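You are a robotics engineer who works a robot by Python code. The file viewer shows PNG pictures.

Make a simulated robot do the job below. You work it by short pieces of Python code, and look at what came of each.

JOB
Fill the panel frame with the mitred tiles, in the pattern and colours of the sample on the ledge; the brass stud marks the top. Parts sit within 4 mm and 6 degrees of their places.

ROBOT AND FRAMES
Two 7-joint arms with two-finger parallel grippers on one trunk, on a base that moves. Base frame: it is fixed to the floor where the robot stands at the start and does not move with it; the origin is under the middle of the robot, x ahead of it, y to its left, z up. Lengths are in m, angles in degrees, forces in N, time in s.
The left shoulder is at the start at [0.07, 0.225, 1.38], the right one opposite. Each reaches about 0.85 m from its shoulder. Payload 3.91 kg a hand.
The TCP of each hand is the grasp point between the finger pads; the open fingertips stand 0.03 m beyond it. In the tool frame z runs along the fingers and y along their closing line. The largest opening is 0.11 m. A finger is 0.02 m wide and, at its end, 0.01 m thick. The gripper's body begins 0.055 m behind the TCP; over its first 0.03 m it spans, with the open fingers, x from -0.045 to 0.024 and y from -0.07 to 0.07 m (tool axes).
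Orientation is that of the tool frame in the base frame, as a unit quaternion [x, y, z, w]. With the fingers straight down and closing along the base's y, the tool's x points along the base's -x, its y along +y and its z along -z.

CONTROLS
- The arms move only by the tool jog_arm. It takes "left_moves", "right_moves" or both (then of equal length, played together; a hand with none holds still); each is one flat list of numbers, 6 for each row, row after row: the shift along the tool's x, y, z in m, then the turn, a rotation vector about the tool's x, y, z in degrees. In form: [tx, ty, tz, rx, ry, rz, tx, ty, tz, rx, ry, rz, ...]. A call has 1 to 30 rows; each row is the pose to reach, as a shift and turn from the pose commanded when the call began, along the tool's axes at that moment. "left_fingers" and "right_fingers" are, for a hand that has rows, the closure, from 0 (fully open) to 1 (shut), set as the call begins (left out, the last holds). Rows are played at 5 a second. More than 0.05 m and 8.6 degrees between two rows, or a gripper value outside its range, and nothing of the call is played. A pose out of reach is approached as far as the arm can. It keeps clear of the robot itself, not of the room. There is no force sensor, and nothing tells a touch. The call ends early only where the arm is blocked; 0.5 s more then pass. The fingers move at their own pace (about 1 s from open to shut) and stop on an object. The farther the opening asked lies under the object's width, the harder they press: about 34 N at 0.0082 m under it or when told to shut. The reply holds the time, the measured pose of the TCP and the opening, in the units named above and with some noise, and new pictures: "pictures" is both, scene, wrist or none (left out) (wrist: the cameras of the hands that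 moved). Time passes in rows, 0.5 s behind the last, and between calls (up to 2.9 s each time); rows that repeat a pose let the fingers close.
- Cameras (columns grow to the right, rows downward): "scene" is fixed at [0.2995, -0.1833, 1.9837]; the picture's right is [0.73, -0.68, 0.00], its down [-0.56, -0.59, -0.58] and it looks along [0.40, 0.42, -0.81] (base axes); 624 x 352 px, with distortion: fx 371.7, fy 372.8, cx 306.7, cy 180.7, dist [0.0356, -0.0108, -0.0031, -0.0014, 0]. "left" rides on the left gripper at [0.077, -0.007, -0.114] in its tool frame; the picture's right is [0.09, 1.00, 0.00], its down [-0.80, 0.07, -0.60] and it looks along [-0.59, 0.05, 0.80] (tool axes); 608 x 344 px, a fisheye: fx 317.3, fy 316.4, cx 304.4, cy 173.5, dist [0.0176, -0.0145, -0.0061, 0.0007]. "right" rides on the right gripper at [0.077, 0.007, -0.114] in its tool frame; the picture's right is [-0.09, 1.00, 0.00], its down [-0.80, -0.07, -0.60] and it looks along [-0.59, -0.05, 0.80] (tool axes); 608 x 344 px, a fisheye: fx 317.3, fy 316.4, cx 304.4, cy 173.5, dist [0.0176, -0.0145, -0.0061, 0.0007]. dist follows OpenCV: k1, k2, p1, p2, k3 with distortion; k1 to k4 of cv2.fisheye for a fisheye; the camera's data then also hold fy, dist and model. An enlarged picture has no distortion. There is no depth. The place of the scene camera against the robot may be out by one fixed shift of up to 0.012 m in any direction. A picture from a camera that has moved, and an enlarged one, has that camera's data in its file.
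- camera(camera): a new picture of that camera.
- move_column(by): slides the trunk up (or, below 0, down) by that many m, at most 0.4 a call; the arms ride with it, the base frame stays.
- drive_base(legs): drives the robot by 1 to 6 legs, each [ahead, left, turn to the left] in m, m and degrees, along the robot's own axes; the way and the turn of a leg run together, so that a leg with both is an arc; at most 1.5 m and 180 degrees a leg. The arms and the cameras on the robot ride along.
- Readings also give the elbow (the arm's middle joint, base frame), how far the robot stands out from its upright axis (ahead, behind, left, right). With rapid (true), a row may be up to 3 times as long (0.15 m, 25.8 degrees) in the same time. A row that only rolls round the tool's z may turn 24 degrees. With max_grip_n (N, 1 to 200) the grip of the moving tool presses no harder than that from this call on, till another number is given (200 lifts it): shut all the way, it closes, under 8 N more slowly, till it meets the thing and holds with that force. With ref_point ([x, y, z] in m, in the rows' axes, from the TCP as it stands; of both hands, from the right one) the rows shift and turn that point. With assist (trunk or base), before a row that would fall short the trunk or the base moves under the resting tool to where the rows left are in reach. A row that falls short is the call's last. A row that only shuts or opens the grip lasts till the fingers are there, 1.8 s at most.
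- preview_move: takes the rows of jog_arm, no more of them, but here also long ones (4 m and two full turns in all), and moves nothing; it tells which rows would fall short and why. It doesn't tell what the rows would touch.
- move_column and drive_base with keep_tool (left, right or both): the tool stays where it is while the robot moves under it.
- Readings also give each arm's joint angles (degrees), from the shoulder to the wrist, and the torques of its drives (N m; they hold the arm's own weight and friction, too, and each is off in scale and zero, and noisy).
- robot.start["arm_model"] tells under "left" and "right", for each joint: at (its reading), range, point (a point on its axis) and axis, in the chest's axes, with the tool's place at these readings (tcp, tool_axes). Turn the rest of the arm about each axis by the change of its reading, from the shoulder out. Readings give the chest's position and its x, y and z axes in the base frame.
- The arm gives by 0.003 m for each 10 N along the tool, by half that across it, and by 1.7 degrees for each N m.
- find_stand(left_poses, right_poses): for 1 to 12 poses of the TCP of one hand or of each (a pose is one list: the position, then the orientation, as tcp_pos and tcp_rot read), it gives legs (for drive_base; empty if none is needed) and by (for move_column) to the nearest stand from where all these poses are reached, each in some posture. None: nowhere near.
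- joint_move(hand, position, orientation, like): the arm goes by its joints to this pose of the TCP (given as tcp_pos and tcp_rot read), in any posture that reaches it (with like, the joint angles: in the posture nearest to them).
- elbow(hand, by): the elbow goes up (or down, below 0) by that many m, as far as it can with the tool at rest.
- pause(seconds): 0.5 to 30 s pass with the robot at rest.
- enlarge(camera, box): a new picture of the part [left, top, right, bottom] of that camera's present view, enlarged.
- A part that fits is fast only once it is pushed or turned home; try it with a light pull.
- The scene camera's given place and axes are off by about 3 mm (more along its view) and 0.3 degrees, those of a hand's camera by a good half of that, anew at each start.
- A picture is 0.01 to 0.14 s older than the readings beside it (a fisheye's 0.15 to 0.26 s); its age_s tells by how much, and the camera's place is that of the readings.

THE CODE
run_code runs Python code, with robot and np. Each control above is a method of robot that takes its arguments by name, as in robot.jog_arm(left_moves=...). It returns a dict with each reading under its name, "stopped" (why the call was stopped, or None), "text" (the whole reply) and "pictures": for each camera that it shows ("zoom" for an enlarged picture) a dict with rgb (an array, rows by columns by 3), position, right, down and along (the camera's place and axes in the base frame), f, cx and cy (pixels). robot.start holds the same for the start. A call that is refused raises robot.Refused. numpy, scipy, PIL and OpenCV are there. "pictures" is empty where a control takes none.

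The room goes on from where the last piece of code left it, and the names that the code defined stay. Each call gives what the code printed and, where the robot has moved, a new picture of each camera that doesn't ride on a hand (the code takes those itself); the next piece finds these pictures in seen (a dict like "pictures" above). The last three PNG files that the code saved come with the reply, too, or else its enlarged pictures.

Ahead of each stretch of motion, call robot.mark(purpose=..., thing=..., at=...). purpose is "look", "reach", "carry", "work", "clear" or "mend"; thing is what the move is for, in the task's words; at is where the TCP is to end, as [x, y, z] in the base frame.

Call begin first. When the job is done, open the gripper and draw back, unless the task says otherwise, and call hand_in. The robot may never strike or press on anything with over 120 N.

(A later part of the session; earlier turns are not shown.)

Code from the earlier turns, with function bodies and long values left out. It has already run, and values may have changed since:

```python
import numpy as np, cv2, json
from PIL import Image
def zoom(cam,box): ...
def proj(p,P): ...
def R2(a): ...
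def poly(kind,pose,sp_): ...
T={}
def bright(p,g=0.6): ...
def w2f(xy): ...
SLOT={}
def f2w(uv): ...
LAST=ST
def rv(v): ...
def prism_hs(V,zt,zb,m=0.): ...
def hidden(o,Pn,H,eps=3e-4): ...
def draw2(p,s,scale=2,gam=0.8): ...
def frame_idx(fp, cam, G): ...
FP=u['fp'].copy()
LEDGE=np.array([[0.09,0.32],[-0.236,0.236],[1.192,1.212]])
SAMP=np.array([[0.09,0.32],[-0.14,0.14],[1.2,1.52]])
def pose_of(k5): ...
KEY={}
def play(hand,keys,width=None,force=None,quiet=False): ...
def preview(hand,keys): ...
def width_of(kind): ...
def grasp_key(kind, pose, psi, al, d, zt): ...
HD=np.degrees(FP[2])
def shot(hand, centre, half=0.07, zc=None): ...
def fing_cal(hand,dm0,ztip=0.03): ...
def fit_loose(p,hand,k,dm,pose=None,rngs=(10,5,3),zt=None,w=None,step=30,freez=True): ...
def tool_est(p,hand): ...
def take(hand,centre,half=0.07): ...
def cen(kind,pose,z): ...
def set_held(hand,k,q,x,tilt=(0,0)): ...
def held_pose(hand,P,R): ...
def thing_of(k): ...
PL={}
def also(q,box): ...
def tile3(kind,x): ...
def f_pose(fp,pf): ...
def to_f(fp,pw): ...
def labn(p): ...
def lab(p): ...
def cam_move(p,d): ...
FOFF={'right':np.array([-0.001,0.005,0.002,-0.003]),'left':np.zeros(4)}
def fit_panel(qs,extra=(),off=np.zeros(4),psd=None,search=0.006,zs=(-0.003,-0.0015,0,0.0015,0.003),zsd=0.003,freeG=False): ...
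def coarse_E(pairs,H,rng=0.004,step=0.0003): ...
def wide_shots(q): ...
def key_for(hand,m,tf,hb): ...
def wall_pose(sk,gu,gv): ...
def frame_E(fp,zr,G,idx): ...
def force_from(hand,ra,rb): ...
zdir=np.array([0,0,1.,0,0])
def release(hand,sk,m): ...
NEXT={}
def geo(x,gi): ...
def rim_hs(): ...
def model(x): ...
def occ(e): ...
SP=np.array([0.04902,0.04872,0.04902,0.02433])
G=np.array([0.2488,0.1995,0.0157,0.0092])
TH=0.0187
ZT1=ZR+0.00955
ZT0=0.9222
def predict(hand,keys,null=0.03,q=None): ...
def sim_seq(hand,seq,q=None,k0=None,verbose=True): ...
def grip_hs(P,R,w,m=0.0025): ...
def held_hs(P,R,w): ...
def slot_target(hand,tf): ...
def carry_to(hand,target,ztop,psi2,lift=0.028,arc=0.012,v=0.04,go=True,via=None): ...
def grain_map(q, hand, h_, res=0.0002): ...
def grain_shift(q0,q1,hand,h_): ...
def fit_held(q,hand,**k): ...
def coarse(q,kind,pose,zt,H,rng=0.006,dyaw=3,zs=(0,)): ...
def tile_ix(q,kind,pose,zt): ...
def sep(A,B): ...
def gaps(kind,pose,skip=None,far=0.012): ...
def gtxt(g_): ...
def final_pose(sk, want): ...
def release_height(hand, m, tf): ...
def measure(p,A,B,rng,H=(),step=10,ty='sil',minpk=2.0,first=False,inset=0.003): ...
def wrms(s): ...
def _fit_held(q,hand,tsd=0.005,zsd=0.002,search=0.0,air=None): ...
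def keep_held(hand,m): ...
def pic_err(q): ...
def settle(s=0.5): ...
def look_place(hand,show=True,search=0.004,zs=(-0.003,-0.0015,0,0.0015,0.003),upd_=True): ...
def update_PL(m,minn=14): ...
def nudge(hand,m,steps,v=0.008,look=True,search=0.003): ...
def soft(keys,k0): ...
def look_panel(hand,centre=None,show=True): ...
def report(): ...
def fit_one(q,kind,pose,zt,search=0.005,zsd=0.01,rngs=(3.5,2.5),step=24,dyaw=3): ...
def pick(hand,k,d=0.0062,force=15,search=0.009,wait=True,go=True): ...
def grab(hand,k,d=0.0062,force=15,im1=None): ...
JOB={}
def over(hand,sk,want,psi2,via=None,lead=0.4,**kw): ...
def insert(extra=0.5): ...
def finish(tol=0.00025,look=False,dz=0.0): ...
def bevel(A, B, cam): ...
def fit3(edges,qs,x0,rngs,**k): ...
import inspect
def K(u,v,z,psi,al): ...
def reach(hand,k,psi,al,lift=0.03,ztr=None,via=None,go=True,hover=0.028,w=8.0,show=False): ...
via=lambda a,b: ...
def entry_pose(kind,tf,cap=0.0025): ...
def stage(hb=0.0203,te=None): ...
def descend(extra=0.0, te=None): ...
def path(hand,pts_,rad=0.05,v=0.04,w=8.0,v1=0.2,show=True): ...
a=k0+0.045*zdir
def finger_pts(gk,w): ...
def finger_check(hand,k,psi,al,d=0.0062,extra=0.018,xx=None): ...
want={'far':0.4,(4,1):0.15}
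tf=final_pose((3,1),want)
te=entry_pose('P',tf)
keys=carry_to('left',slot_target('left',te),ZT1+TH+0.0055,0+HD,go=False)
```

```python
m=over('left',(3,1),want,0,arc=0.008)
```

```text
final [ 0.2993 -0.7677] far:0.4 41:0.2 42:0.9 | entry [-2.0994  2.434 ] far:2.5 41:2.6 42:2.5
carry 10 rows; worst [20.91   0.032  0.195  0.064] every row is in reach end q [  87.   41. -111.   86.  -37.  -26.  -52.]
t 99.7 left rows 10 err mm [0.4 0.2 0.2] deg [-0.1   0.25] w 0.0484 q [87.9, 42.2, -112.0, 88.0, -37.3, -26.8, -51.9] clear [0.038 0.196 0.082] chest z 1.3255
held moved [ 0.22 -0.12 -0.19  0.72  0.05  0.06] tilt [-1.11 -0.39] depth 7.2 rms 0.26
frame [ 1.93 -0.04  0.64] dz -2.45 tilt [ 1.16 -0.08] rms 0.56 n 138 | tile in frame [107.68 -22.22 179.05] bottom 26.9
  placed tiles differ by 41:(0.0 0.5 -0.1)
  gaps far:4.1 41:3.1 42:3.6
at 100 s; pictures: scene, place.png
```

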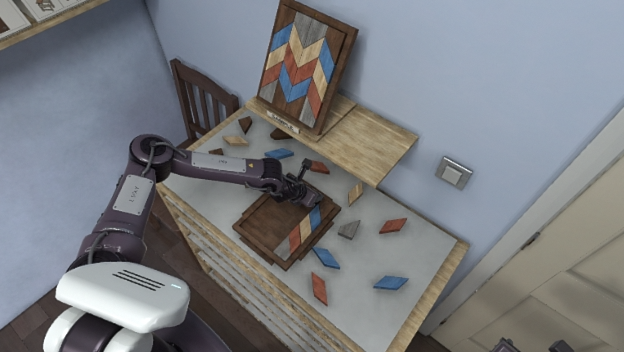

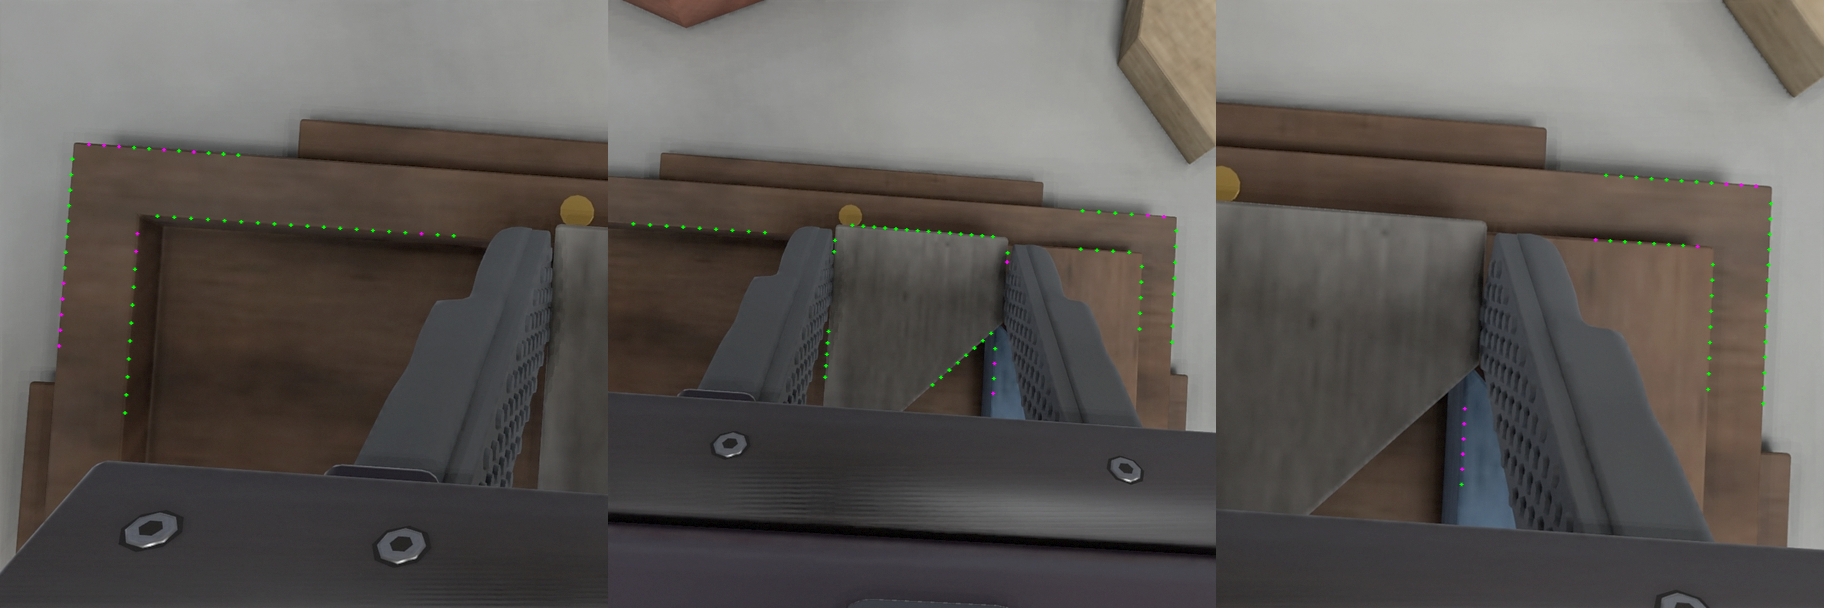

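```python
def resid(s):
    for e,mm,r_ in zip(s.E,s.M,s.parts):
        if mm is not None and len(r_)>2:
            a,b=w2f(e[1]),w2f(e[2]);print([i for i,p in enumerate(m['qs']) if p is e[0]],e[3],e[4],np.round(a*1000),np.round(b*1000),'n',len(r_),'res',np.round(r_[[0,len(r_)//2,-1]],2),'w %.2f'%mm[:,5].mean())
resid(m['sp'])
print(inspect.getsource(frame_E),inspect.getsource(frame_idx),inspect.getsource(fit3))
ex=[prism_hs(poly(m['kind'],m['xh'][:3],SP),m['xh'][3],m['xh'][3]-TH,0.0012)]
x,s=fit_panel(m['qs'],ex,off=FOFF['left'],search=0,freeG=True);print(np.round((x[:3]-FP)*[1000,1000,57.3],2),x[3]*1000,np.degrees(x[4:6]),x[-3:]*1000,wrms(s));resid(s)
```

```text
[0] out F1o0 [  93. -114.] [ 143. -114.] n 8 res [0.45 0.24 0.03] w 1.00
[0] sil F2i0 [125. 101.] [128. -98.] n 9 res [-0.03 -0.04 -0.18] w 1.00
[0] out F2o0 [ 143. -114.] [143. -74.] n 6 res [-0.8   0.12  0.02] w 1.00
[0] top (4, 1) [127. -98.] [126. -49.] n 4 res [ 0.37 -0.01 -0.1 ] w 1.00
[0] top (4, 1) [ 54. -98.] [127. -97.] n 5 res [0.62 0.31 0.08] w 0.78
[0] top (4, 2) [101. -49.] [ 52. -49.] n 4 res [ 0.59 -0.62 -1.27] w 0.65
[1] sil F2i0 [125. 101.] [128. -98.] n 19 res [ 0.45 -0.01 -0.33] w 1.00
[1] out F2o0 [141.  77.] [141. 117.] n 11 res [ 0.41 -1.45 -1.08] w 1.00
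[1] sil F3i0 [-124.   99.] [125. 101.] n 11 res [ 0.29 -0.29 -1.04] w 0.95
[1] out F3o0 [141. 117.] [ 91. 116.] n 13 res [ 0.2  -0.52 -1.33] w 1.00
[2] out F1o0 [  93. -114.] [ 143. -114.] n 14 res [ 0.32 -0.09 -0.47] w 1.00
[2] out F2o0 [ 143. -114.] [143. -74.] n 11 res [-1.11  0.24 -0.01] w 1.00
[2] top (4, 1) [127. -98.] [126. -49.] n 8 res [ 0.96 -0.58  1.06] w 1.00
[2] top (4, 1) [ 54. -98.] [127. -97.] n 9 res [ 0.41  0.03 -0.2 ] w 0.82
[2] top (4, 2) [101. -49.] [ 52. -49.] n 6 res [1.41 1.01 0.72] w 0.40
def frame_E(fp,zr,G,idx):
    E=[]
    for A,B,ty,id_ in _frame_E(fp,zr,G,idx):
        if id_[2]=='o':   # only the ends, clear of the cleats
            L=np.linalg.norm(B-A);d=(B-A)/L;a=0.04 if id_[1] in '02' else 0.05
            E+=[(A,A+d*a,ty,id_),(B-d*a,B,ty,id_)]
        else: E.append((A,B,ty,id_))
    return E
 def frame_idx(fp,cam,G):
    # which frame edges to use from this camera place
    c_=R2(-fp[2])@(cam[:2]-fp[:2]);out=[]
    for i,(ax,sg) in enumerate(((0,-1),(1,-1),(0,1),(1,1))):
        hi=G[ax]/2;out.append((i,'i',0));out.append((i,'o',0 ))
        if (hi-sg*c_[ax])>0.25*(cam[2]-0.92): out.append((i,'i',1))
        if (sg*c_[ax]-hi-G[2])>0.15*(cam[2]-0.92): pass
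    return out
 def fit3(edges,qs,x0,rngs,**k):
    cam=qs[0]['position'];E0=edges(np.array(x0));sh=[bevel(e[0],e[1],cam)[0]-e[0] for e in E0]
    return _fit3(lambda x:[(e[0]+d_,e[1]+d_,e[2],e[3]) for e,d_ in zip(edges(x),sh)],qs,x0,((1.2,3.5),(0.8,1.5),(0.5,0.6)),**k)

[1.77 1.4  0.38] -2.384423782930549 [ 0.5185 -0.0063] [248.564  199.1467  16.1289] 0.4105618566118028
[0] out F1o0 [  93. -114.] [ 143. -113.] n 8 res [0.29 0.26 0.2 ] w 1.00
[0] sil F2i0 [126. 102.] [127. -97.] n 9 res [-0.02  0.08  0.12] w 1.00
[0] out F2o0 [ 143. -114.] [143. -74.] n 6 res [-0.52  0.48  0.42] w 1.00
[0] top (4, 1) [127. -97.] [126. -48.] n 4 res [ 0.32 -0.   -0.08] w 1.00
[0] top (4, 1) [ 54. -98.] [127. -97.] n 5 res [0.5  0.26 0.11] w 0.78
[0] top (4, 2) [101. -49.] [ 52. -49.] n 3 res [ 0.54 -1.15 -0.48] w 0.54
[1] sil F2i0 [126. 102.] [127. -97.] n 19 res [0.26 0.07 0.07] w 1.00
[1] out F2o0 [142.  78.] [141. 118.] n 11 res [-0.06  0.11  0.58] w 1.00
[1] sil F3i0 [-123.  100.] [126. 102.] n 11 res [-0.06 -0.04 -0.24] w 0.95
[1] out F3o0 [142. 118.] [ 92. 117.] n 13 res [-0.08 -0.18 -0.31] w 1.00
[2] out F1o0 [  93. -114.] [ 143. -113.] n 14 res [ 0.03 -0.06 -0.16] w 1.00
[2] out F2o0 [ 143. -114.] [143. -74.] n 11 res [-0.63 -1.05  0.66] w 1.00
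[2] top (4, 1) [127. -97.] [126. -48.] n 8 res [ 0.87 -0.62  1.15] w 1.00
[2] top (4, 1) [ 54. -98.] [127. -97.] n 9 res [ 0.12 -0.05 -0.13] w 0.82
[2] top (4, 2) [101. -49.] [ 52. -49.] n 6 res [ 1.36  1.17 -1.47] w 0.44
at 100 s; pictures: none, as the robot has not moved
```

```python
G[:3]=[0.2490,0.1991,0.01615]
m=JOB['m']=look_place('left');report()
tf=final_pose((3,1),want);print((tf-SLOT[(3,1)]['pose'])*1000,gtxt(gaps('P',tf)),release_height('left',m,tf))
```

```text
held moved [0.03 0.01 0.05 0.03 0.03 0.05] tilt [-0.42 -0.43] depth 7.2 rms 0.21
frame [1.53 1.43 0.36] dz -2.36 tilt [0.5  0.01] rms 0.39 n 137 | tile in frame [108.01 -23.2  179.38] bottom 26.8
  placed tiles differ by 41:(0.4 -0.2 0.0)
  gaps far:4.1 41:2.3 42:2.6
(4, 1) brownH off 0.6 -0.1 mm 0.2 deg | far:0.1 right:0.1 42:1.1
(4, 2) blue1 off -0.1 -0.2 mm 0.1 deg | right:0.1 41:1.1 43:0.9
(4, 3) cream2 off -0.5 -0.3 mm 0.0 deg | right:0.2 44:0.3 42:0.9
(4, 4) red4 off -0.3 -0.4 mm -0.2 deg | right:0.1 45:0.1 43:0.3
(4, 5) greyF off 0.0 -0.5 mm 0.0 deg | near:0.8 right:-0.0 44:0.1
[ 0.399  -0.6348  0.    ] far:0.4 41:0.2 42:1.1 0.008430979176892395
at 100 s; pictures: place.png
```

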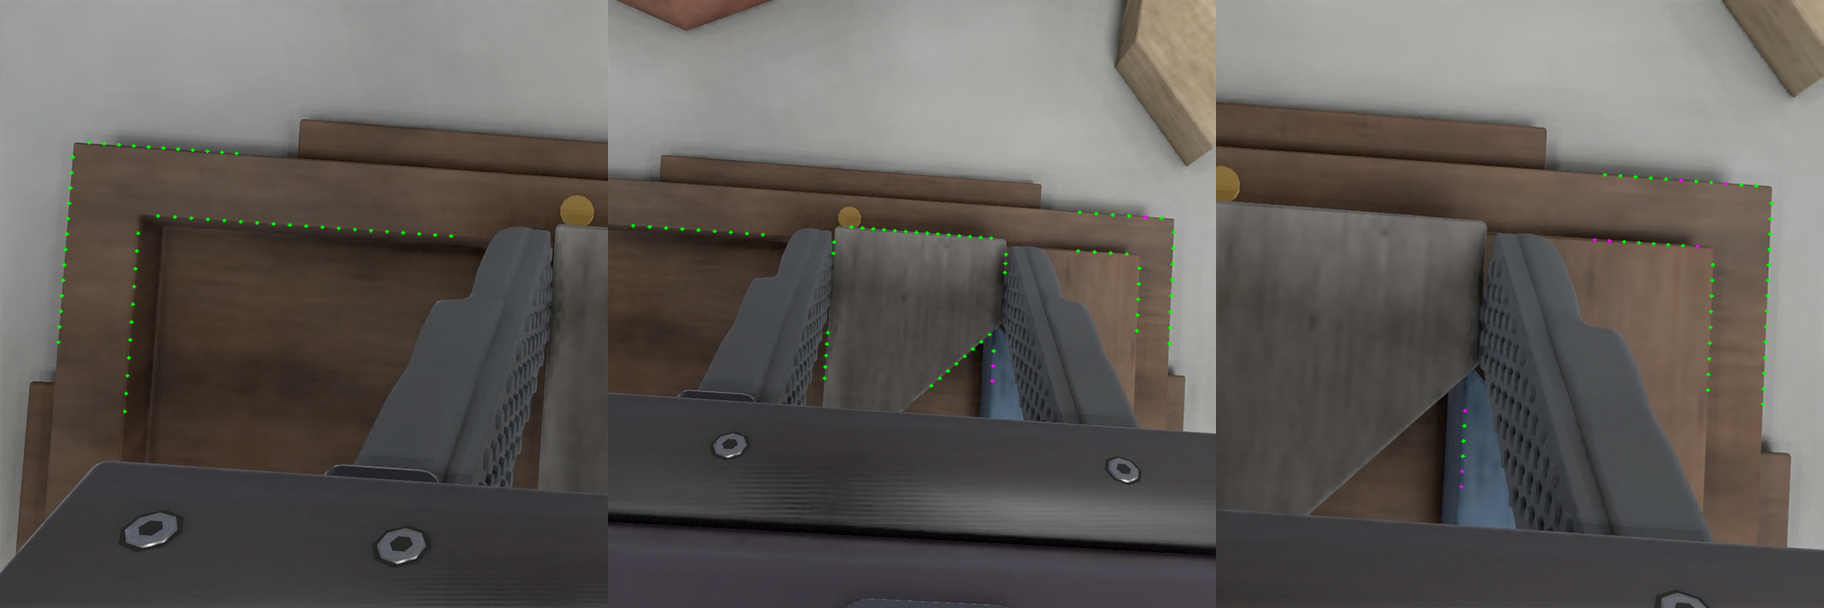

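```python
m=insert(extra=0.3)
```

```text
t 101.2 left rows 4 err mm [-0.2  0.6  0.5] deg [-0.34  0.15] w 0.0484 q [85.7, 40.3, -112.4, 85.0, -35.1, -27.0, -52.5] clear [0.056 0.192 0.063] chest z 1.3255
held moved [ 0.03 -0.02  0.03  0.11 -0.05  0.05] tilt [-0.47 -0.33] depth 7.3 rms 0.31
frame [1.51 0.88 0.4 ] dz -1.84 tilt [ 0.45 -0.01] rms 0.38 n 144 | tile in frame [111.72 -24.76 179.8 ] bottom 8.0
  gaps far:0.5 41:0.9 42:1.4
  commanded [  3.63  -1.99 -18.41] missed by [ 0.09  0.42 -0.44 -0.21] F [-2.4 -0.3  2.3]
at 102 s; pictures: scene, place.png
```

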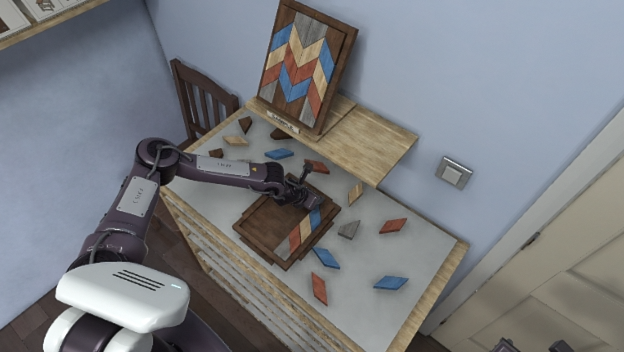

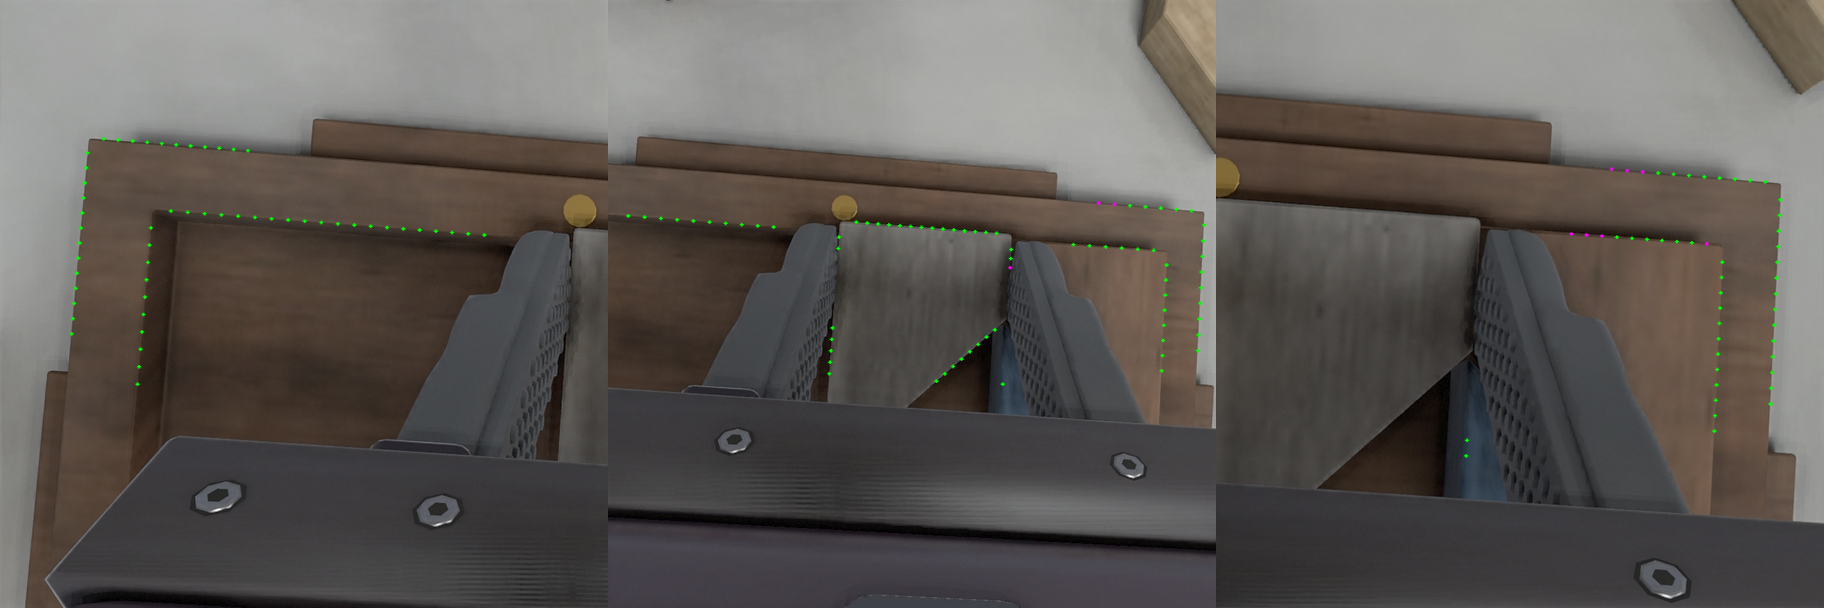

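```python
finish(dz=-0.0004)
import copy
def with_chest(du,dv,z,fn):
    global LAST
    old=LAST;L=dict(old);p=np.array(old['chest position'],float);p[:2]+=R2(FP[2])@np.array([du,dv]);p[2]=z;L['chest position']=p.tolist();LAST=L
    try: return fn()
    finally: LAST=old
seq=[('cream1',(3,2),-5,-45,48),('red2',(3,3),-42,-45,48),('blue3',(3,4),-108,-45,30),('greyE',(1,5),14,0,25),('red3',(1,4),-134,-45,25),('cream4',(1,3),-43,-45,32),('blue2',(1,2),-57,-45,42)]
for z in (1.325,1.27,1.22):
    print('z',z);with_chest(0,0,z,lambda:sim_seq('left',seq,k0=KEY['left']+0.03*zdir))
```

```text
t 102.3 left rows 1 err mm [-0.1 -1.  -0.4] deg [-0.08 -0.11] w 0.0484 q [85.6, 39.9, -112.2, 84.8, -35.9, -27.3, -51.8] clear [0.057 0.191 0.063] chest z 1.3255
t 103.4 left rows 1 err mm [ 0.2 -1.3 -0.6] deg [-0.05 -0.1 ] w 0.0563 q [85.6, 39.9, -112.1, 84.8, -36.0, -27.4, -51.7] clear [0.057 0.191 0.063] chest z 1.3255
z 1.325
cream1  (3, 2) a48 ok 1 mg 30 clr 0.016 [  76.   17. -109.   51.  -22.  -20.  -64.] [  82.   58. -117.   90.  -10.    7. -102.]
red2    (3, 3) a48 ok 1 mg 25 clr 0.008 [  73.    2. -106.   35.  -18.    7.  -91.] [  75.   67. -110.  100.  -12.    2. -107.]
blue3   (3, 4) a30 ok 1 mg 30 clr 0.048 [  89.   26. -117.   75.  -44.   30. -140.] [  83.   65. -110.  108.  -36.   -7.  -98.]
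greyE   (1, 5) a25 ok 1 mg 14 clr 0.025 [  80.   10. -100.   63.  -64.  -26.  -25.] [  83.   79. -110.  121.  -46.  -29.  -58.]
red3    (1, 4) a25 ok 1 mg 16 clr 0.099 [  89.   19. -115.   84.  -55.   25. -156.] [  87.   72. -110.  101.  -43.    2. -108.]
cream4  (1, 3) a32 ok 1 mg 36 clr 0.044 [  80.   62. -107.   67.  -37.   23. -119.] [  80.   68. -104.   92.  -37.    8. -111.]
blue2   (1, 2) a42 ok 1 mg 33 clr 0.060 [  72.   10. -100.   71.  -29.  -11.  -96.] [  74.   65. -100.   82.  -26.   16. -114.]
z 1.27
cream1  (3, 2) a48 ok 1 mg 34 clr 0.015 [  82.   20. -108.   59.  -28.  -22.  -62.] [  87.   63. -113.   96.  -18.    6. -101.]
red2    (3, 3) a48 ok 1 mg 31 clr 0.007 [  79.    8. -104.   46.  -23.    3.  -88.] [  82.   71. -108.  107.  -19.    2. -104.]
blue3   (3, 4) a30 ok 1 mg 29 clr 0.048 [  94.   29. -114.   80.  -49.   31. -138.] [  92.   68. -109.  113.  -44.   -5.  -94.]
greyE   (1, 5) a25 ok 1 mg 11 clr 0.025 [  89.   10. -105.   68.  -68.  -19.  -18.] [  98.   81. -115.  126.  -56.  -25.  -52.]
red3    (1, 4) a25 ok 1 mg 15 clr 0.101 [  98.   20. -117.   90.  -54.   30. -151.] [  99.   75. -114.  105.  -50.    5. -104.]
cream4  (1, 3) a32 ok 1 mg 29 clr 0.044 [  91.   65. -111.   73.  -42.   23. -117.] [  91.   71. -107.   96.  -43.    9. -108.]
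blue2   (1, 2) a42 ok 1 mg 35 clr 0.060 [  80.   12. -101.   77.  -33.  -10.  -87.] [  83.   68. -103.   87.  -32.   16. -111.]
z 1.22
cream1  (3, 2) a48 ok 1 mg 30 clr 0.015 [  88.   23. -106.   64.  -34.  -22.  -59.] [  92.   66. -110.  100.  -25.    7.  -99.]
red2    (3, 3) a48 ok 1 mg 32 clr 0.007 [  85.   10. -103.   52.  -28.    2.  -86.] [  88.   74. -105.  111.  -27.    3. -101.]
blue3   (3, 4) a30 ok 1 mg 27 clr 0.048 [  99.   31. -112.   83.  -53.   33. -137.] [  99.   69. -108.  116.  -50.   -1.  -90.]
greyE   (1, 5) a25 ok 1 mg 9 clr 0.025 [  97.   10. -108.   72.  -70.  -12.  -14.] [ 113.   82. -118.  129.  -65.  -19.  -46.]
red3    (1, 4) a25 ok 1 mg 13 clr 0.101 [ 106.   21. -118.   94.  -53.   36. -147.] [ 110.   76. -118.  108.  -56.    8. -102.]
cream4  (1, 3) a32 ok 1 mg 23 clr 0.044 [ 100.   67. -114.   76.  -48.   24. -116.] [ 100.   73. -110.   99.  -49.   11. -105.]
blue2   (1, 2) a42 ok 1 mg 32 clr 0.060 [  88.   12. -103.   81.  -36.   -8.  -81.] [  93.   70. -106.   90.  -37.   17. -108.]
at 103 s; pictures: scene
```

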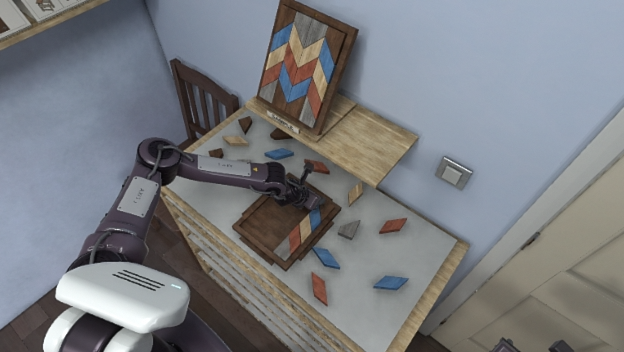

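```python
def clr_at(hand,key,q=None):
    pr=predict(hand,np.linspace(KEY[hand],key,10)[1:],q=q);return pr[-1]
for k,psi in (('cream1',-5),('red2',-42)):
  for al in (45,48,50,52,54):
    gk=grasp_key(T[k]['kind'],T[k]['pose'],psi+HD,al,0.0062,ZT0)
    P,R=pose_of(gk);low=(P+R@[-0.045,0,-0.055])
    print(k,al,[round(clr_at('left',gk+dz*zdir)[2],3) for dz in (0,0.022,0.028,0.034,0.04)],'body low edge z %.3f'%low[2],np.round(w2f(low),3),finger_check('left',k,psi,al))
print(LEDGE,SAMP)
```

```text
cream1 45 [np.float64(0.028), np.float64(0.014), np.float64(0.011), np.float64(0.008), np.float64(0.006)] body low edge z 0.951 [ 0.134 -0.109] {'frame': np.float64(67.0)}
cream1 48 [np.float64(0.041), np.float64(0.026), np.float64(0.023), np.float64(0.02), np.float64(0.018)] body low edge z 0.946 [ 0.133 -0.109] {'frame': np.float64(67.1)}
cream1 50 [np.float64(0.05), np.float64(0.035), np.float64(0.031), np.float64(0.028), np.float64(0.025)] body low edge z 0.943 [ 0.132 -0.109] {'frame': np.float64(67.2)}
cream1 52 [np.float64(0.059), np.float64(0.043), np.float64(0.04), np.float64(0.036), np.float64(0.033)] body low edge z 0.940 [ 0.131 -0.109] {'frame': np.float64(67.3)}
cream1 54 [np.float64(0.068), np.float64(0.052), np.float64(0.048), np.float64(0.045), np.float64(0.041)] body low edge z 0.937 [ 0.131 -0.109] {'frame': np.float64(67.4)}
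red2 45 [np.float64(0.029), np.float64(0.012), np.float64(0.009), np.float64(0.005), np.float64(0.003)] body low edge z 0.951 [ 0.131 -0.226] {'frame': np.float64(133.0)}
red2 48 [np.float64(0.04), np.float64(0.024), np.float64(0.02), np.float64(0.016), np.float64(0.013)] body low edge z 0.946 [ 0.13  -0.226] {'frame': np.float64(133.1)}
red2 50 [np.float64(0.049), np.float64(0.031), np.float64(0.027), np.float64(0.023), np.float64(0.02)] body low edge z 0.943 [ 0.129 -0.225] {'frame': np.float64(133.1)}
red2 52 [np.float64(0.057), np.float64(0.04), np.float64(0.035), np.float64(0.031), np.float64(0.027)] body low edge z 0.940 [ 0.129 -0.225] {'frame': np.float64(133.2)}
red2 54 [np.float64(0.066), np.float64(0.048), np.float64(0.043), np.float64(0.039), np.float64(0.035)] body low edge z 0.937 [ 0.128 -0.224] {'frame': np.float64(133.3)}
[[ 0.09   0.32 ]
 [-0.236  0.236]
 [ 1.192  1.212]] [[ 0.09  0.32]
 [-0.14  0.14]
 [ 1.2   1.52]]
at 103 s; pictures: none, as the robot has not moved
```

```python
def hover_key(k,psi,al,hover=0.028): return grasp_key(T[k]['kind'],T[k]['pose'],psi+HD,al,0.0065,ZT0)+hover*zdir
def go_reach(hand,k,keys,minclr=0.015):
    pr=predict(hand,keys);pv=preview(hand,keys)
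    if pv!='every row is in reach' or pr[:,2].min()<minclr: raise RuntimeError('not safe')
    robot.mark(purpose='reach',thing=thing_of(k),at=[float(c_) for c_ in pose_of(keys[-1]-0.028*zdir)[0]])
    play(hand,keys,width=width_of(T[k]['kind'])+0.018);NEXT[hand]=k
k0=KEY['left'];hv=hover_key('cream1',-5,50)
a=k0+0.02*zdir;b=(a+hv)/2;b[2]=0.952;b[4]=47.5
keys=path('left',[a,b,hv],rad=[0.015,0.05],v1=0.15)
go_reach('left','cream1',keys,0.02);pick('left','cream1',go=False)
```

```text
7 rows; worst [ 1.    35.546  0.031  0.116  0.062] every row is in reach end q [  80.   19. -110.   57.  -22.  -23.  -62.]
[ 0.11  -0.026] 0.947 0 38 [35.853  0.04   0.191  0.079] [  87.   40. -111.   85.  -37.  -27.  -52.]
[ 0.13  -0.042] 0.951 -1 42 [35.897  0.037  0.181  0.08 ] [  86.   38. -111.   82.  -34.  -28.  -54.]
[ 0.156 -0.064] 0.951 -2 46 [35.546  0.04   0.167  0.075] [  84.   33. -111.   77.  -28.  -29.  -57.]
[ 0.181 -0.085] 0.949 -3 48 [35.558  0.045  0.15   0.07 ] [  83.   29. -111.   71.  -25.  -28.  -59.]
[ 0.2   -0.101] 0.947 -4 49 [35.9    0.041  0.134  0.066] [  81.   24. -111.   65.  -23.  -26.  -60.]
[ 0.213 -0.112] 0.945 -5 50 [36.236  0.035  0.123  0.063] [  80.   21. -111.   60.  -22.  -24.  -62.]
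[ 0.22  -0.117] 0.944 -5 50 [36.549  0.031  0.116  0.062] [  80.   19. -110.   57.  -22.  -23.  -62.]
t 105.2 left rows 7 err mm [ 0.   1.3 -0.5] deg [ 0.26 -0.2 ] w 0.0523 q [80.9, 19.3, -112.5, 58.3, -21.8, -23.4, -60.1] clear [0.032 0.116 0.061] chest z 1.3282
tile off [ 2.76  1.61  0.02 -1.89] rms 0.21 n 37
at 106 s; pictures: scene, pick.png
```

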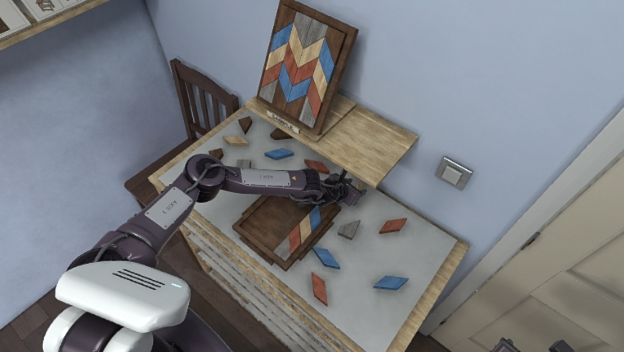

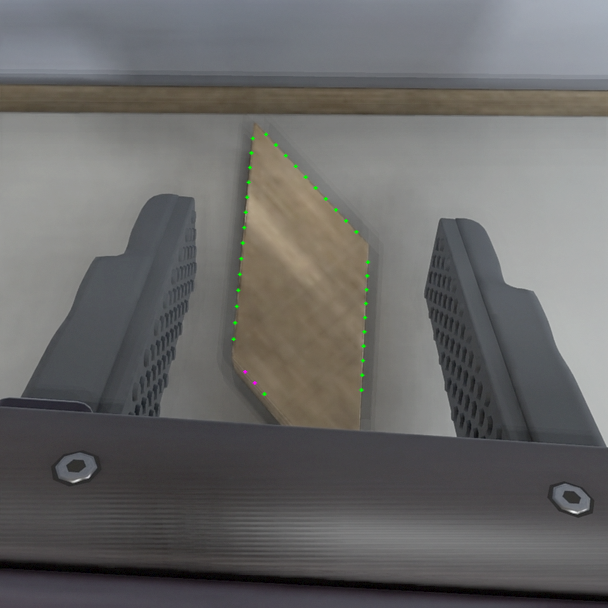

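```python
grab('left','cream1',d=0.006)
want={(3,1):0.35,(4,2):0.15}
tf=final_pose((3,2),want);te=entry_pose('/',tf);print((tf-SLOT[(3,2)]['pose'])*1000,gtxt(gaps('/',tf)),(te-tf)*1000,gtxt(gaps('/',te)))
keys=carry_to('left',slot_target('left',te),ZT1+TH+0.0055,-45+HD,arc=0.004,go=False)
for k_,p_ in zip(keys,predict('left',keys)): print(np.round(w2f(k_[:2]),3),k_[2:].round(3),p_[1:5].round(3))
```

```text
t 107.5 left rows 4 err mm [ 0.6 -0.5  0.6] deg [-0.24 -0.1 ] w 0.0523 q [77.5, 16.8, -113.6, 52.7, -18.2, -21.4, -61.7] clear [0.048 0.113 0.033] chest z 1.3282
t 109.2 left rows 1 err mm [-0.5  2.8  0.2] deg [-0.04 -0.2 ] w 0.0337 q [77.4, 16.8, -113.5, 52.6, -18.3, -21.2, -61.8] clear [0.048 0.113 0.033] chest z 1.3282
gripped: shift [ 0.2   0.09 -0.08  0.28] depth 6.3 rms 0.19
[ 0.7917 -0.68    0.    ] 41:0.6 43:1.8 42:0.2 31:0.4 [-5.3666  2.3415 -0.0781] 41:6.0 43:2.6 42:2.5 31:2.5
carry 9 rows; worst [22.399  0.036  0.115  0.05 ] every row is in reach end q [  89.   59. -124.   93.   -5.    8. -100.]
[ 0.221 -0.115] [ 0.932  2.029 50.   ] [34.457  0.038  0.115  0.05 ]
[ 0.209 -0.109] [ 0.953 -0.326 50.   ] [34.438  0.036  0.127  0.071]
[ 0.178 -0.093] [ 0.954 -7.269 50.   ] [31.392  0.042  0.156  0.072]
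[ 0.147 -0.076] [  0.954 -14.452  50.   ] [28.467  0.042  0.185  0.072]
[ 0.116 -0.059] [  0.954 -21.637  50.   ] [25.908  0.047  0.211  0.072]
[ 0.088 -0.044] [  0.954 -28.138  50.   ] [23.952  0.059  0.231  0.072]
[ 0.066 -0.033] [  0.954 -33.031  50.   ] [22.828  0.071  0.246  0.072]
[ 0.052 -0.025] [  0.953 -36.322  50.   ] [22.399  0.08   0.257  0.071]
[ 0.047 -0.023] [  0.95  -37.519  50.   ] [22.712  0.086  0.26   0.068]
at 109 s; pictures: scene, pick.png
```

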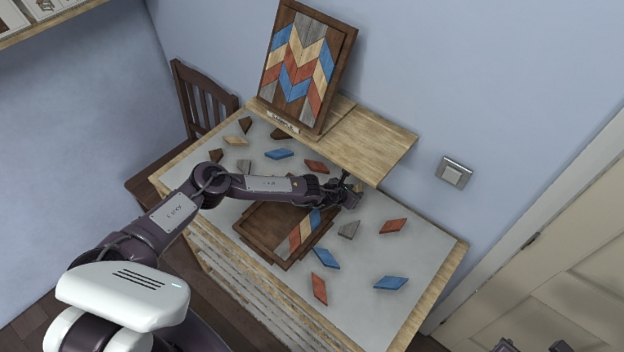

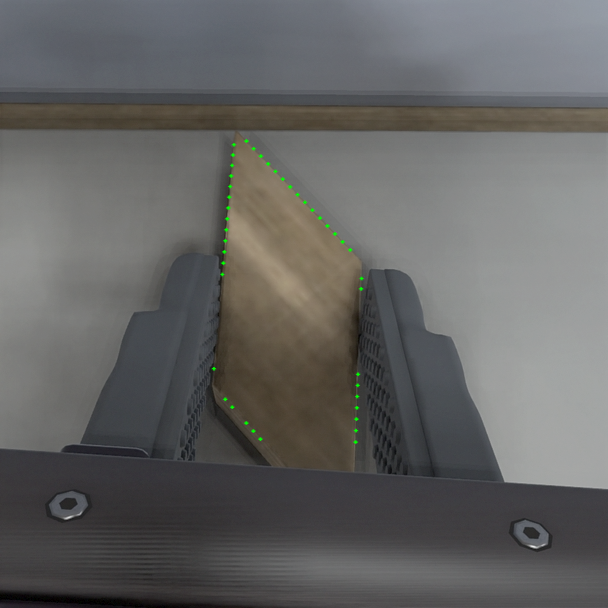

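```python
m=over('left',(3,2),want,-45,arc=0.007,lead=0.2)
```

```text
final [ 0.7917 -0.68  ] 41:0.6 43:1.8 42:0.2 31:0.4 | entry [-5.3666  2.3415] 41:6.0 43:2.6 42:2.5 31:2.5
carry 9 rows; worst [22.352  0.034  0.115  0.05 ] every row is in reach end q [  88.   60. -124.   93.   -5.    8. -100.]
t 112.2 left rows 9 err mm [ 0.1 -0.7  0.6] deg [-0.13 -0.08] w 0.0337 q [87.6, 60.6, -122.1, 94.5, -6.8, 6.7, -100.6] clear [0.087 0.261 0.067] chest z 1.3272
held moved [ 0.61 -0.34 -0.28 -1.02 -0.01  0.03] tilt [-0.41  0.16] depth 5.3 rms 0.57
frame [0.43 2.69 0.39] dz -0.46 tilt [ 0.08 -0.04] rms 0.46 n 262 | tile in frame [ 45.28 -25.38  -0.71] bottom 22.7
  placed tiles differ by 41:(0.1 -0.6 -0.4) 43:(1.8 -0.0 0.1) 42:(0.8 -0.4 -0.4) 31:(-0.5 -1.3 0.5)
  gaps 41:4.4 43:0.3 42:0.2 31:2.4
at 113 s; pictures: scene, place.png
```

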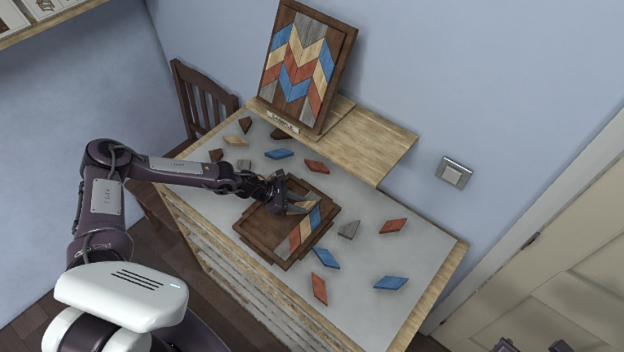

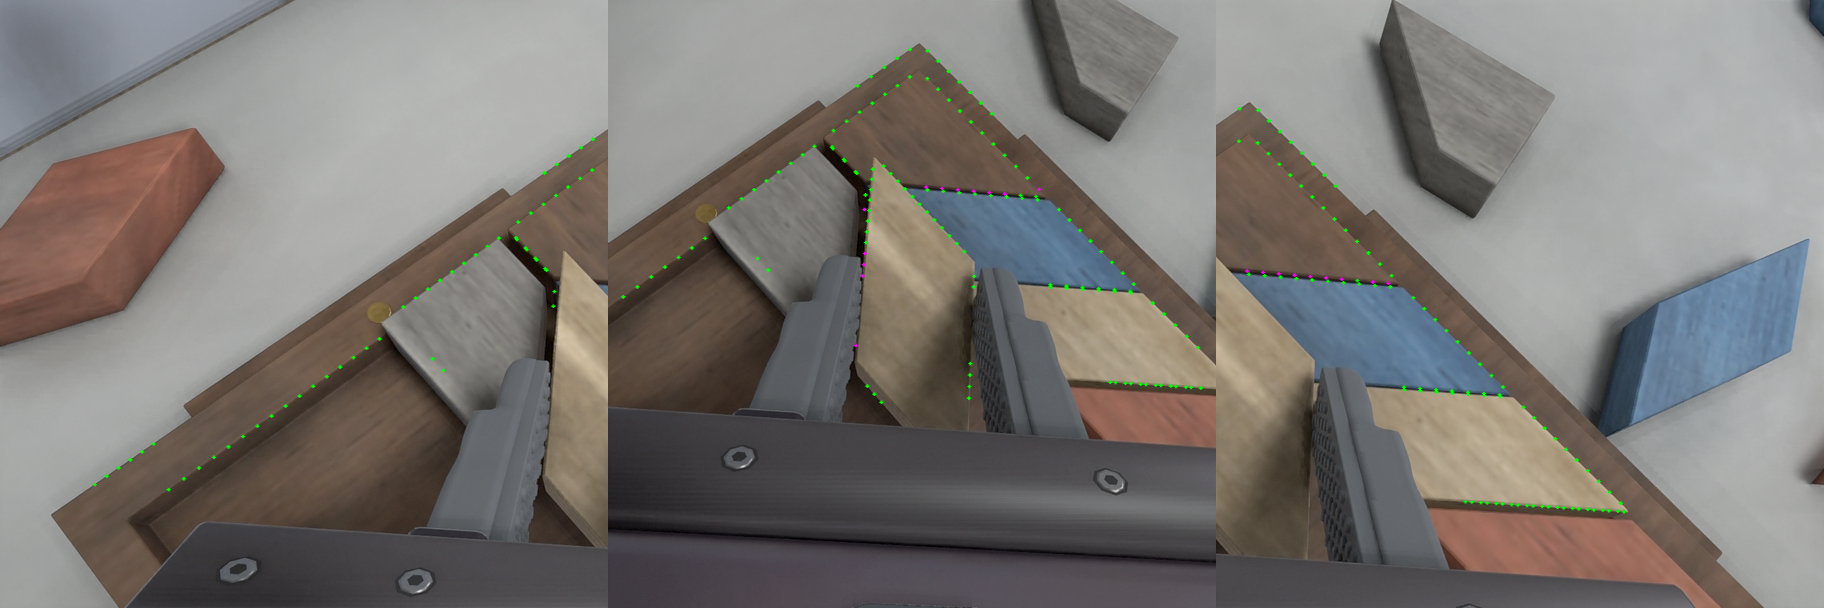

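```python
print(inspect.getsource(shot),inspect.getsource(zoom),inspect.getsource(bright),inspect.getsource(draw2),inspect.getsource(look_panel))
def zoom_at(hand,uvz,half):
    q=take(hand,np.r_[f2w(uvz[:2])+FOFF[hand][:2],uvz[2]],half);return q
qa=zoom_at('left',(0.095,-0.01,ZT1),0.045);qb=zoom_at('left',(-0.02,-0.07,ZT1),0.045);qc=zoom_at('left',(0.09,-0.06,ZT1),0.04)
Image.fromarray(np.hstack([bright(q,0.7)['rgb'] for q in (qa,qc,qb)])).save('z.png')
```

```text
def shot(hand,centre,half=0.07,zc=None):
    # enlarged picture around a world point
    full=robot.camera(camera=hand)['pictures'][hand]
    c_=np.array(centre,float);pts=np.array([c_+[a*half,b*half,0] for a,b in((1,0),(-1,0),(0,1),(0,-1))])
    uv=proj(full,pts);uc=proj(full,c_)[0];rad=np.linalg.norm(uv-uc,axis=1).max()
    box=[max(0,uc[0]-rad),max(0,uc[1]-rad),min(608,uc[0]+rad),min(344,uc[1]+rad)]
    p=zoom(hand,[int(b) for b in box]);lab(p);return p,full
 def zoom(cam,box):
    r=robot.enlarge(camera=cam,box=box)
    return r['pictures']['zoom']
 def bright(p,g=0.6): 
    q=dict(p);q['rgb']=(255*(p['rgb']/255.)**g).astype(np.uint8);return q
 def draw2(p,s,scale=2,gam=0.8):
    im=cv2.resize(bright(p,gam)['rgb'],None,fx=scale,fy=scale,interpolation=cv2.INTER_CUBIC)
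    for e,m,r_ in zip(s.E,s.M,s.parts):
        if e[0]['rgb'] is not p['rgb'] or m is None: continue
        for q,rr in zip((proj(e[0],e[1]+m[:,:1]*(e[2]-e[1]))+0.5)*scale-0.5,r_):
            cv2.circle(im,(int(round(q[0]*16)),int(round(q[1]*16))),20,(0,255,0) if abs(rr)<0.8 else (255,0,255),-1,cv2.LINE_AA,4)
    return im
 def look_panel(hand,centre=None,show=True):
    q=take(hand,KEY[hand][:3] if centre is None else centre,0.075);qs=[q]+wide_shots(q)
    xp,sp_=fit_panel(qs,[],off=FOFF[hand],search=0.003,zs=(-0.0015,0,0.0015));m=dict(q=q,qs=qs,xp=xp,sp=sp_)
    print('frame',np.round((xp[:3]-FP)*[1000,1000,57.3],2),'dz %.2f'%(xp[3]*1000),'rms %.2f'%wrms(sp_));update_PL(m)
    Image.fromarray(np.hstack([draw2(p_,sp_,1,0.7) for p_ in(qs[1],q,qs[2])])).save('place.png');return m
at 113 s; pictures: z.png
```

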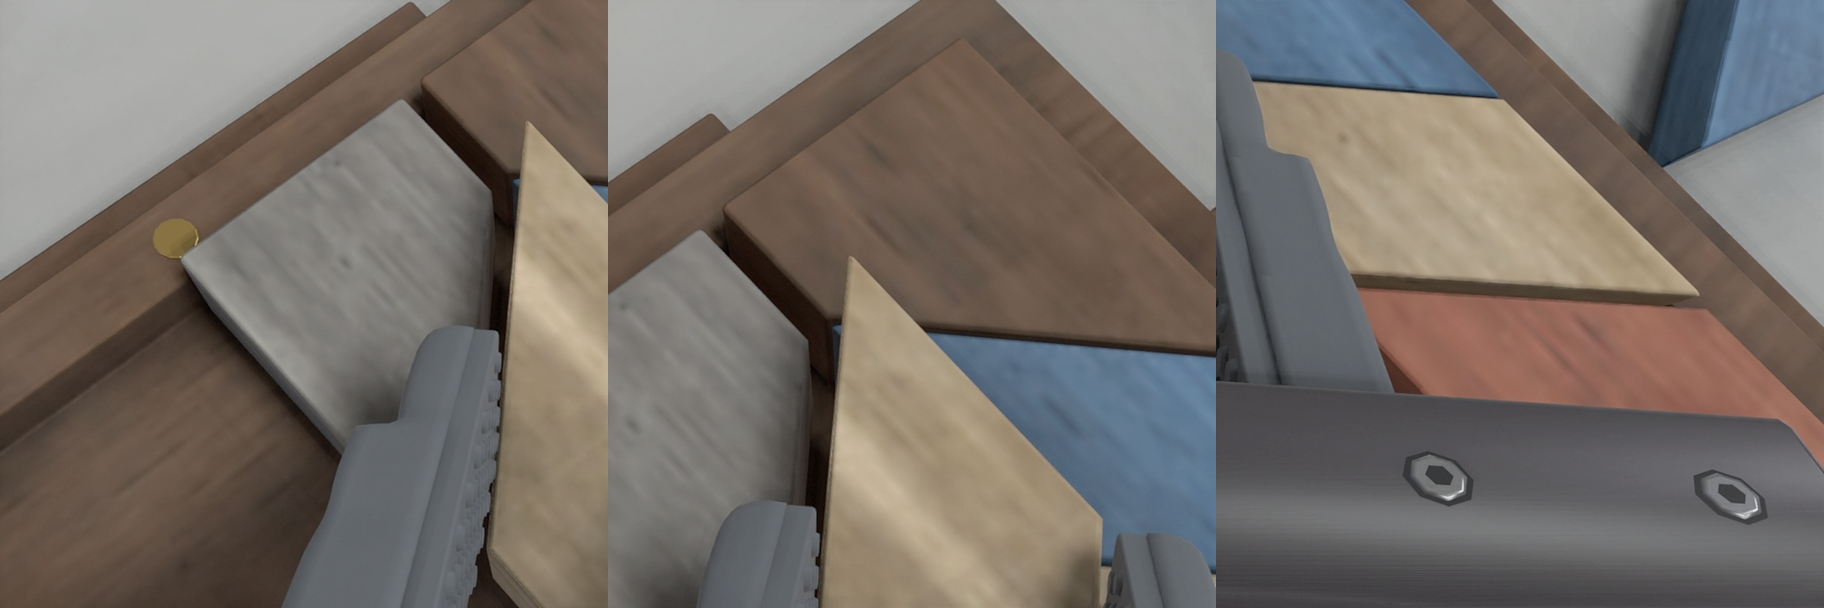

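```python
RES=0.00025
def rectify(qs,xp,H=(),z=None,ext=(0.145,0.12)):
    z=ZT1+xp[3] if z is None else z
    us=np.arange(ext[0],-ext[0],-RES);vs=np.arange(ext[1],-ext[1],-RES);U,V=np.meshgrid(us,vs,indexing='ij')
    Pn=np.c_[np.c_[U.ravel(),V.ravel()]@R2(xp[2]).T+xp[:2],np.full(U.size,z)]
    q=qs[0];o=np.r_[q['position'][:2],ZT1];Pn=(Pn-o)@rv([xp[4],xp[5],0]).T+o
    acc=np.zeros(U.shape+(3,),np.float32);wt=np.zeros(U.shape,np.float32)
    for p in qs:
        uv=proj(p,Pn).reshape(U.shape+(2,)).astype(np.float32);h_,w_=p['rgb'].shape[:2]
        w=np.clip(np.minimum(np.minimum(uv[...,0],w_-1-uv[...,0]),np.minimum(uv[...,1],h_-1-uv[...,1]))/15,0,1)*((Pn-p['position'])@p['along']>0.02).reshape(U.shape)*(p['f']/500)**4
        acc+=cv2.remap(p['rgb'],uv[...,0],uv[...,1],cv2.INTER_LINEAR)*w[...,None];wt+=w
    im=(acc/np.maximum(wt,1e-6)[...,None]);ok=wt>0.02
    if len(H):
        sub=Pn.reshape(U.shape+(3,))[::4,::4];hd=hidden(q['position'],sub.reshape(-1,3),H).reshape(sub.shape[:2])
        ok&=~(cv2.dilate(cv2.resize(hd.astype(np.uint8),U.shape[::-1],interpolation=cv2.INTER_NEAREST),np.ones((5,5)))>0)
    return im,ok,(lambda uv:np.c_[(ext[1]-np.asarray(uv)[:,1])/RES,(ext[0]-np.asarray(uv)[:,0])/RES])
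def show_rect(im,ok,topx,poses=None,name='rect.png',extra=()):
    v=(255*(im/255.)**0.7).astype(np.uint8);v[~ok]=v[~ok]//2
    for kind,pose,c_ in [(t['kind'],t['pose'] if poses is None else poses.get(sk,t['pose']),(0,255,0)) for sk,t in PL.items()]+list(extra):
        V=topx(poly(kind,pose,SP))
        for i in range(4):
            for t_ in np.linspace(0,1,9)[:-1]: cv2.circle(v,tuple(np.round((V[i]+(V[(i+1)%4]-V[i])*t_)*16).astype(int).tolist()),18,c_,-1,cv2.LINE_AA,4)
    Image.fromarray(v).save(name);return v
def occl(m):
    q=m['q'];H=grip_hs(*q['tool'],q['w'],0.002)
    if 'xh' in m: H=H+[prism_hs(poly(m['kind'],m['xh'][:3],SP),m['xh'][3],m['xh'][3]-TH,0.0012)]
    return H
im,ok,topx=rectify(m['qs']+[qa,qb,qc],m['xp'],occl(m));v=show_rect(im,ok,topx)
```

```text
at 113 s; pictures: rect.png
```

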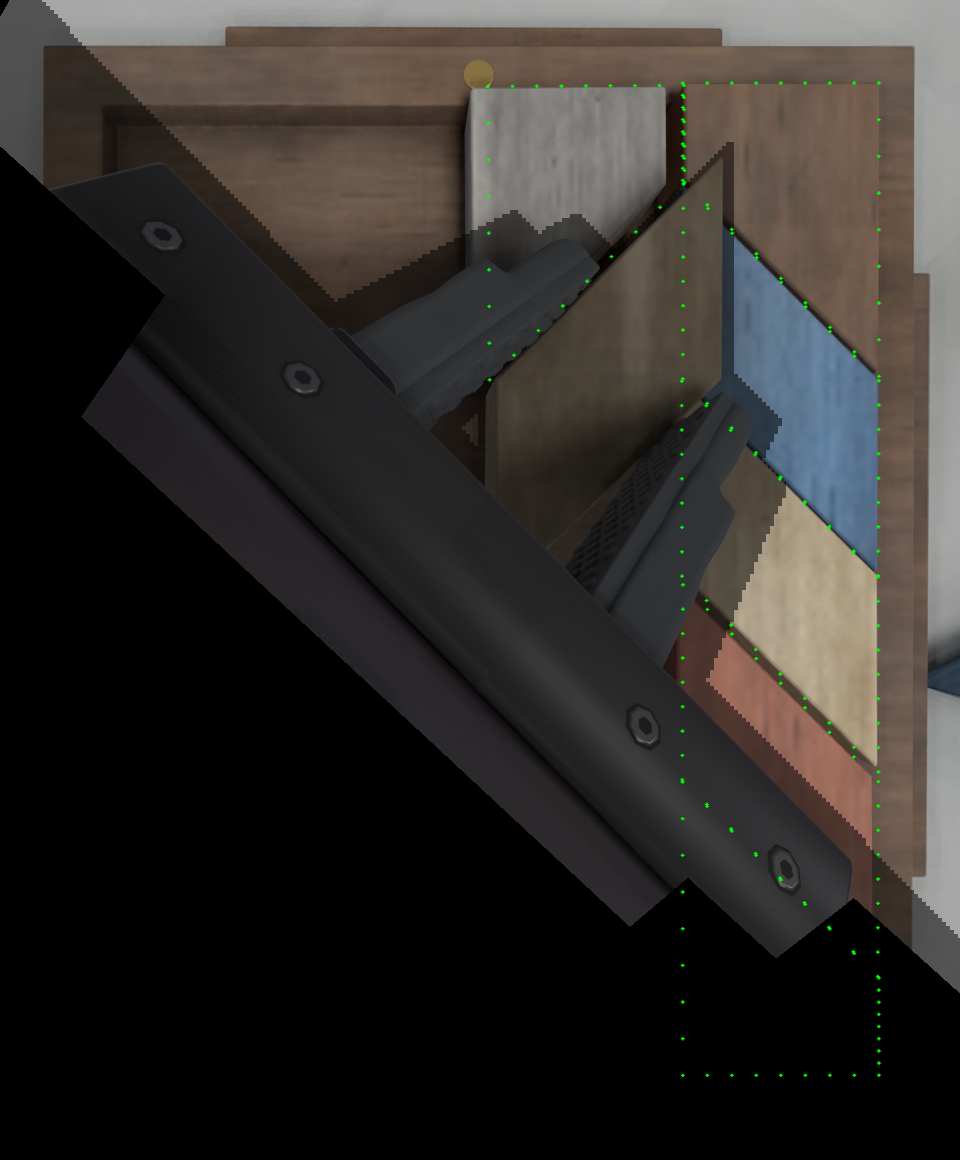

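```python
def find_placed(im,ok,topx,sk,rng=0.006,psd=0.004):
    t=PL[sk];L=cv2.cvtColor((im/255.).astype(np.float32),cv2.COLOR_RGB2Lab);L=np.dstack([np.log(L[...,0]+8)*40,L[...,1]*45/(L[...,0]+8),L[...,2]*45/(L[...,0]+8)]).astype(np.float32)
    L=cv2.GaussianBlur(L,(0,0),0.8);okf=ok.astype(np.float32)
    def samples(pose):
        V=poly(t['kind'],pose,SP);Pn=[];N=[];E=[]
        for i in range(4):
            a,b=V[i],V[(i+1)%4];l=np.linalg.norm(b-a);d=(b-a)/l;s_=np.arange(0.004,l-0.0039,0.002)
            Pn.append(a+s_[:,None]*d);N.append(np.tile([d[1],-d[0]],(len(s_),1)));E+=[i]*len(s_)
        return np.vstack(Pn),np.vstack(N),np.array(E)
    def get(img,P_): uv=topx(P_.reshape(-1,2)).reshape(P_.shape).astype(np.float32);return cv2.remap(img,uv[...,0],uv[...,1],1)
    def run(p0,rng,step,das):
        g_=np.arange(-rng,rng+1e-9,step);D=np.array(np.meshgrid(g_,g_)).reshape(2,-1).T;best=(-9,)
        for da in np.radians(das):
            Pn,N,E=samples(p0+[0,0,da]);P_=Pn[None]+D[:,None]
            i1,i2,i3,o1=[get(L,P_+N*s_) for s_ in(-0.0006,-0.0016,-0.003,0.0006)];w=get(okf,P_+N*0.0006)*get(okf,P_-N*0.003)
            c_=np.minimum(np.linalg.norm(i1-o1,axis=2),14)-np.minimum(np.linalg.norm(i1-i3,axis=2)+np.linalg.norm(i2-i3,axis=2),20)*0.7
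            off=D+p0[:2]-t['pose'][:2];sc=(c_*w).sum(1)/(w.sum(1)+8)-(off**2).sum(1)/psd**2-((p0[2]+da-t['pose'][2])/0.05)**2;i=int(sc.argmax())
            if sc[i]>best[0]: best=(sc[i],p0+[*D[i],da],np.bincount(E,w[i],4),Pn,N,E)
        return best
    b=run(t['pose'],rng,0.0004,np.arange(-4,4.1,1));b=run(b[1],0.0006,0.0001,np.arange(-.75,.8,.25))
    ns=[b[4][b[5]==i][0] for i in range(4) if b[2][i]>=4]
    two=len(ns)>1 and max(abs(a[0]*c[1]-a[1]*c[0]) for a in ns for c in ns)>0.5
    return b[1],b[0],b[2].round().astype(int),two
for sk in PL:
    p_,sc,n_,two=find_placed(im,ok,topx,sk);print(sk,((p_-SLOT[sk]['pose'])*[1000,1000,57.3]).round(1),'was',((PL[sk]['pose']-SLOT[sk]['pose'])*[1000,1000,57.3]).round(1),'score %.1f'%sc,n_,two)
```

```text
(4, 5) [ 0.  -0.5  0. ] was [ 0.  -0.5  0. ] score 0.0 [0 0 0 0] False
(4, 1) [   0.7   -0.8 -360. ] was [   0.7   -0.5 -360. ] score 3.9 [21  9 23 33] True
(4, 4) [ 0.1  1.1 -0.2] was [-0.3 -0.4 -0.2] score 9.2 [ 0  5 24  0] True
(4, 3) [1.9 0.4 1.1] was [ 1.  -0.3  0.1] score 8.8 [23 21 13  0] True
(4, 2) [1.3 0.3 0.5] was [ 0.5 -0.5 -0.2] score 9.1 [15 21 22  0] True
(3, 1) [-0.6  2.8  0.8] was [-0.  -1.6  0.3] score 7.2 [21 16  8  9] True
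at 113 s; pictures: none, as the robot has not moved
```

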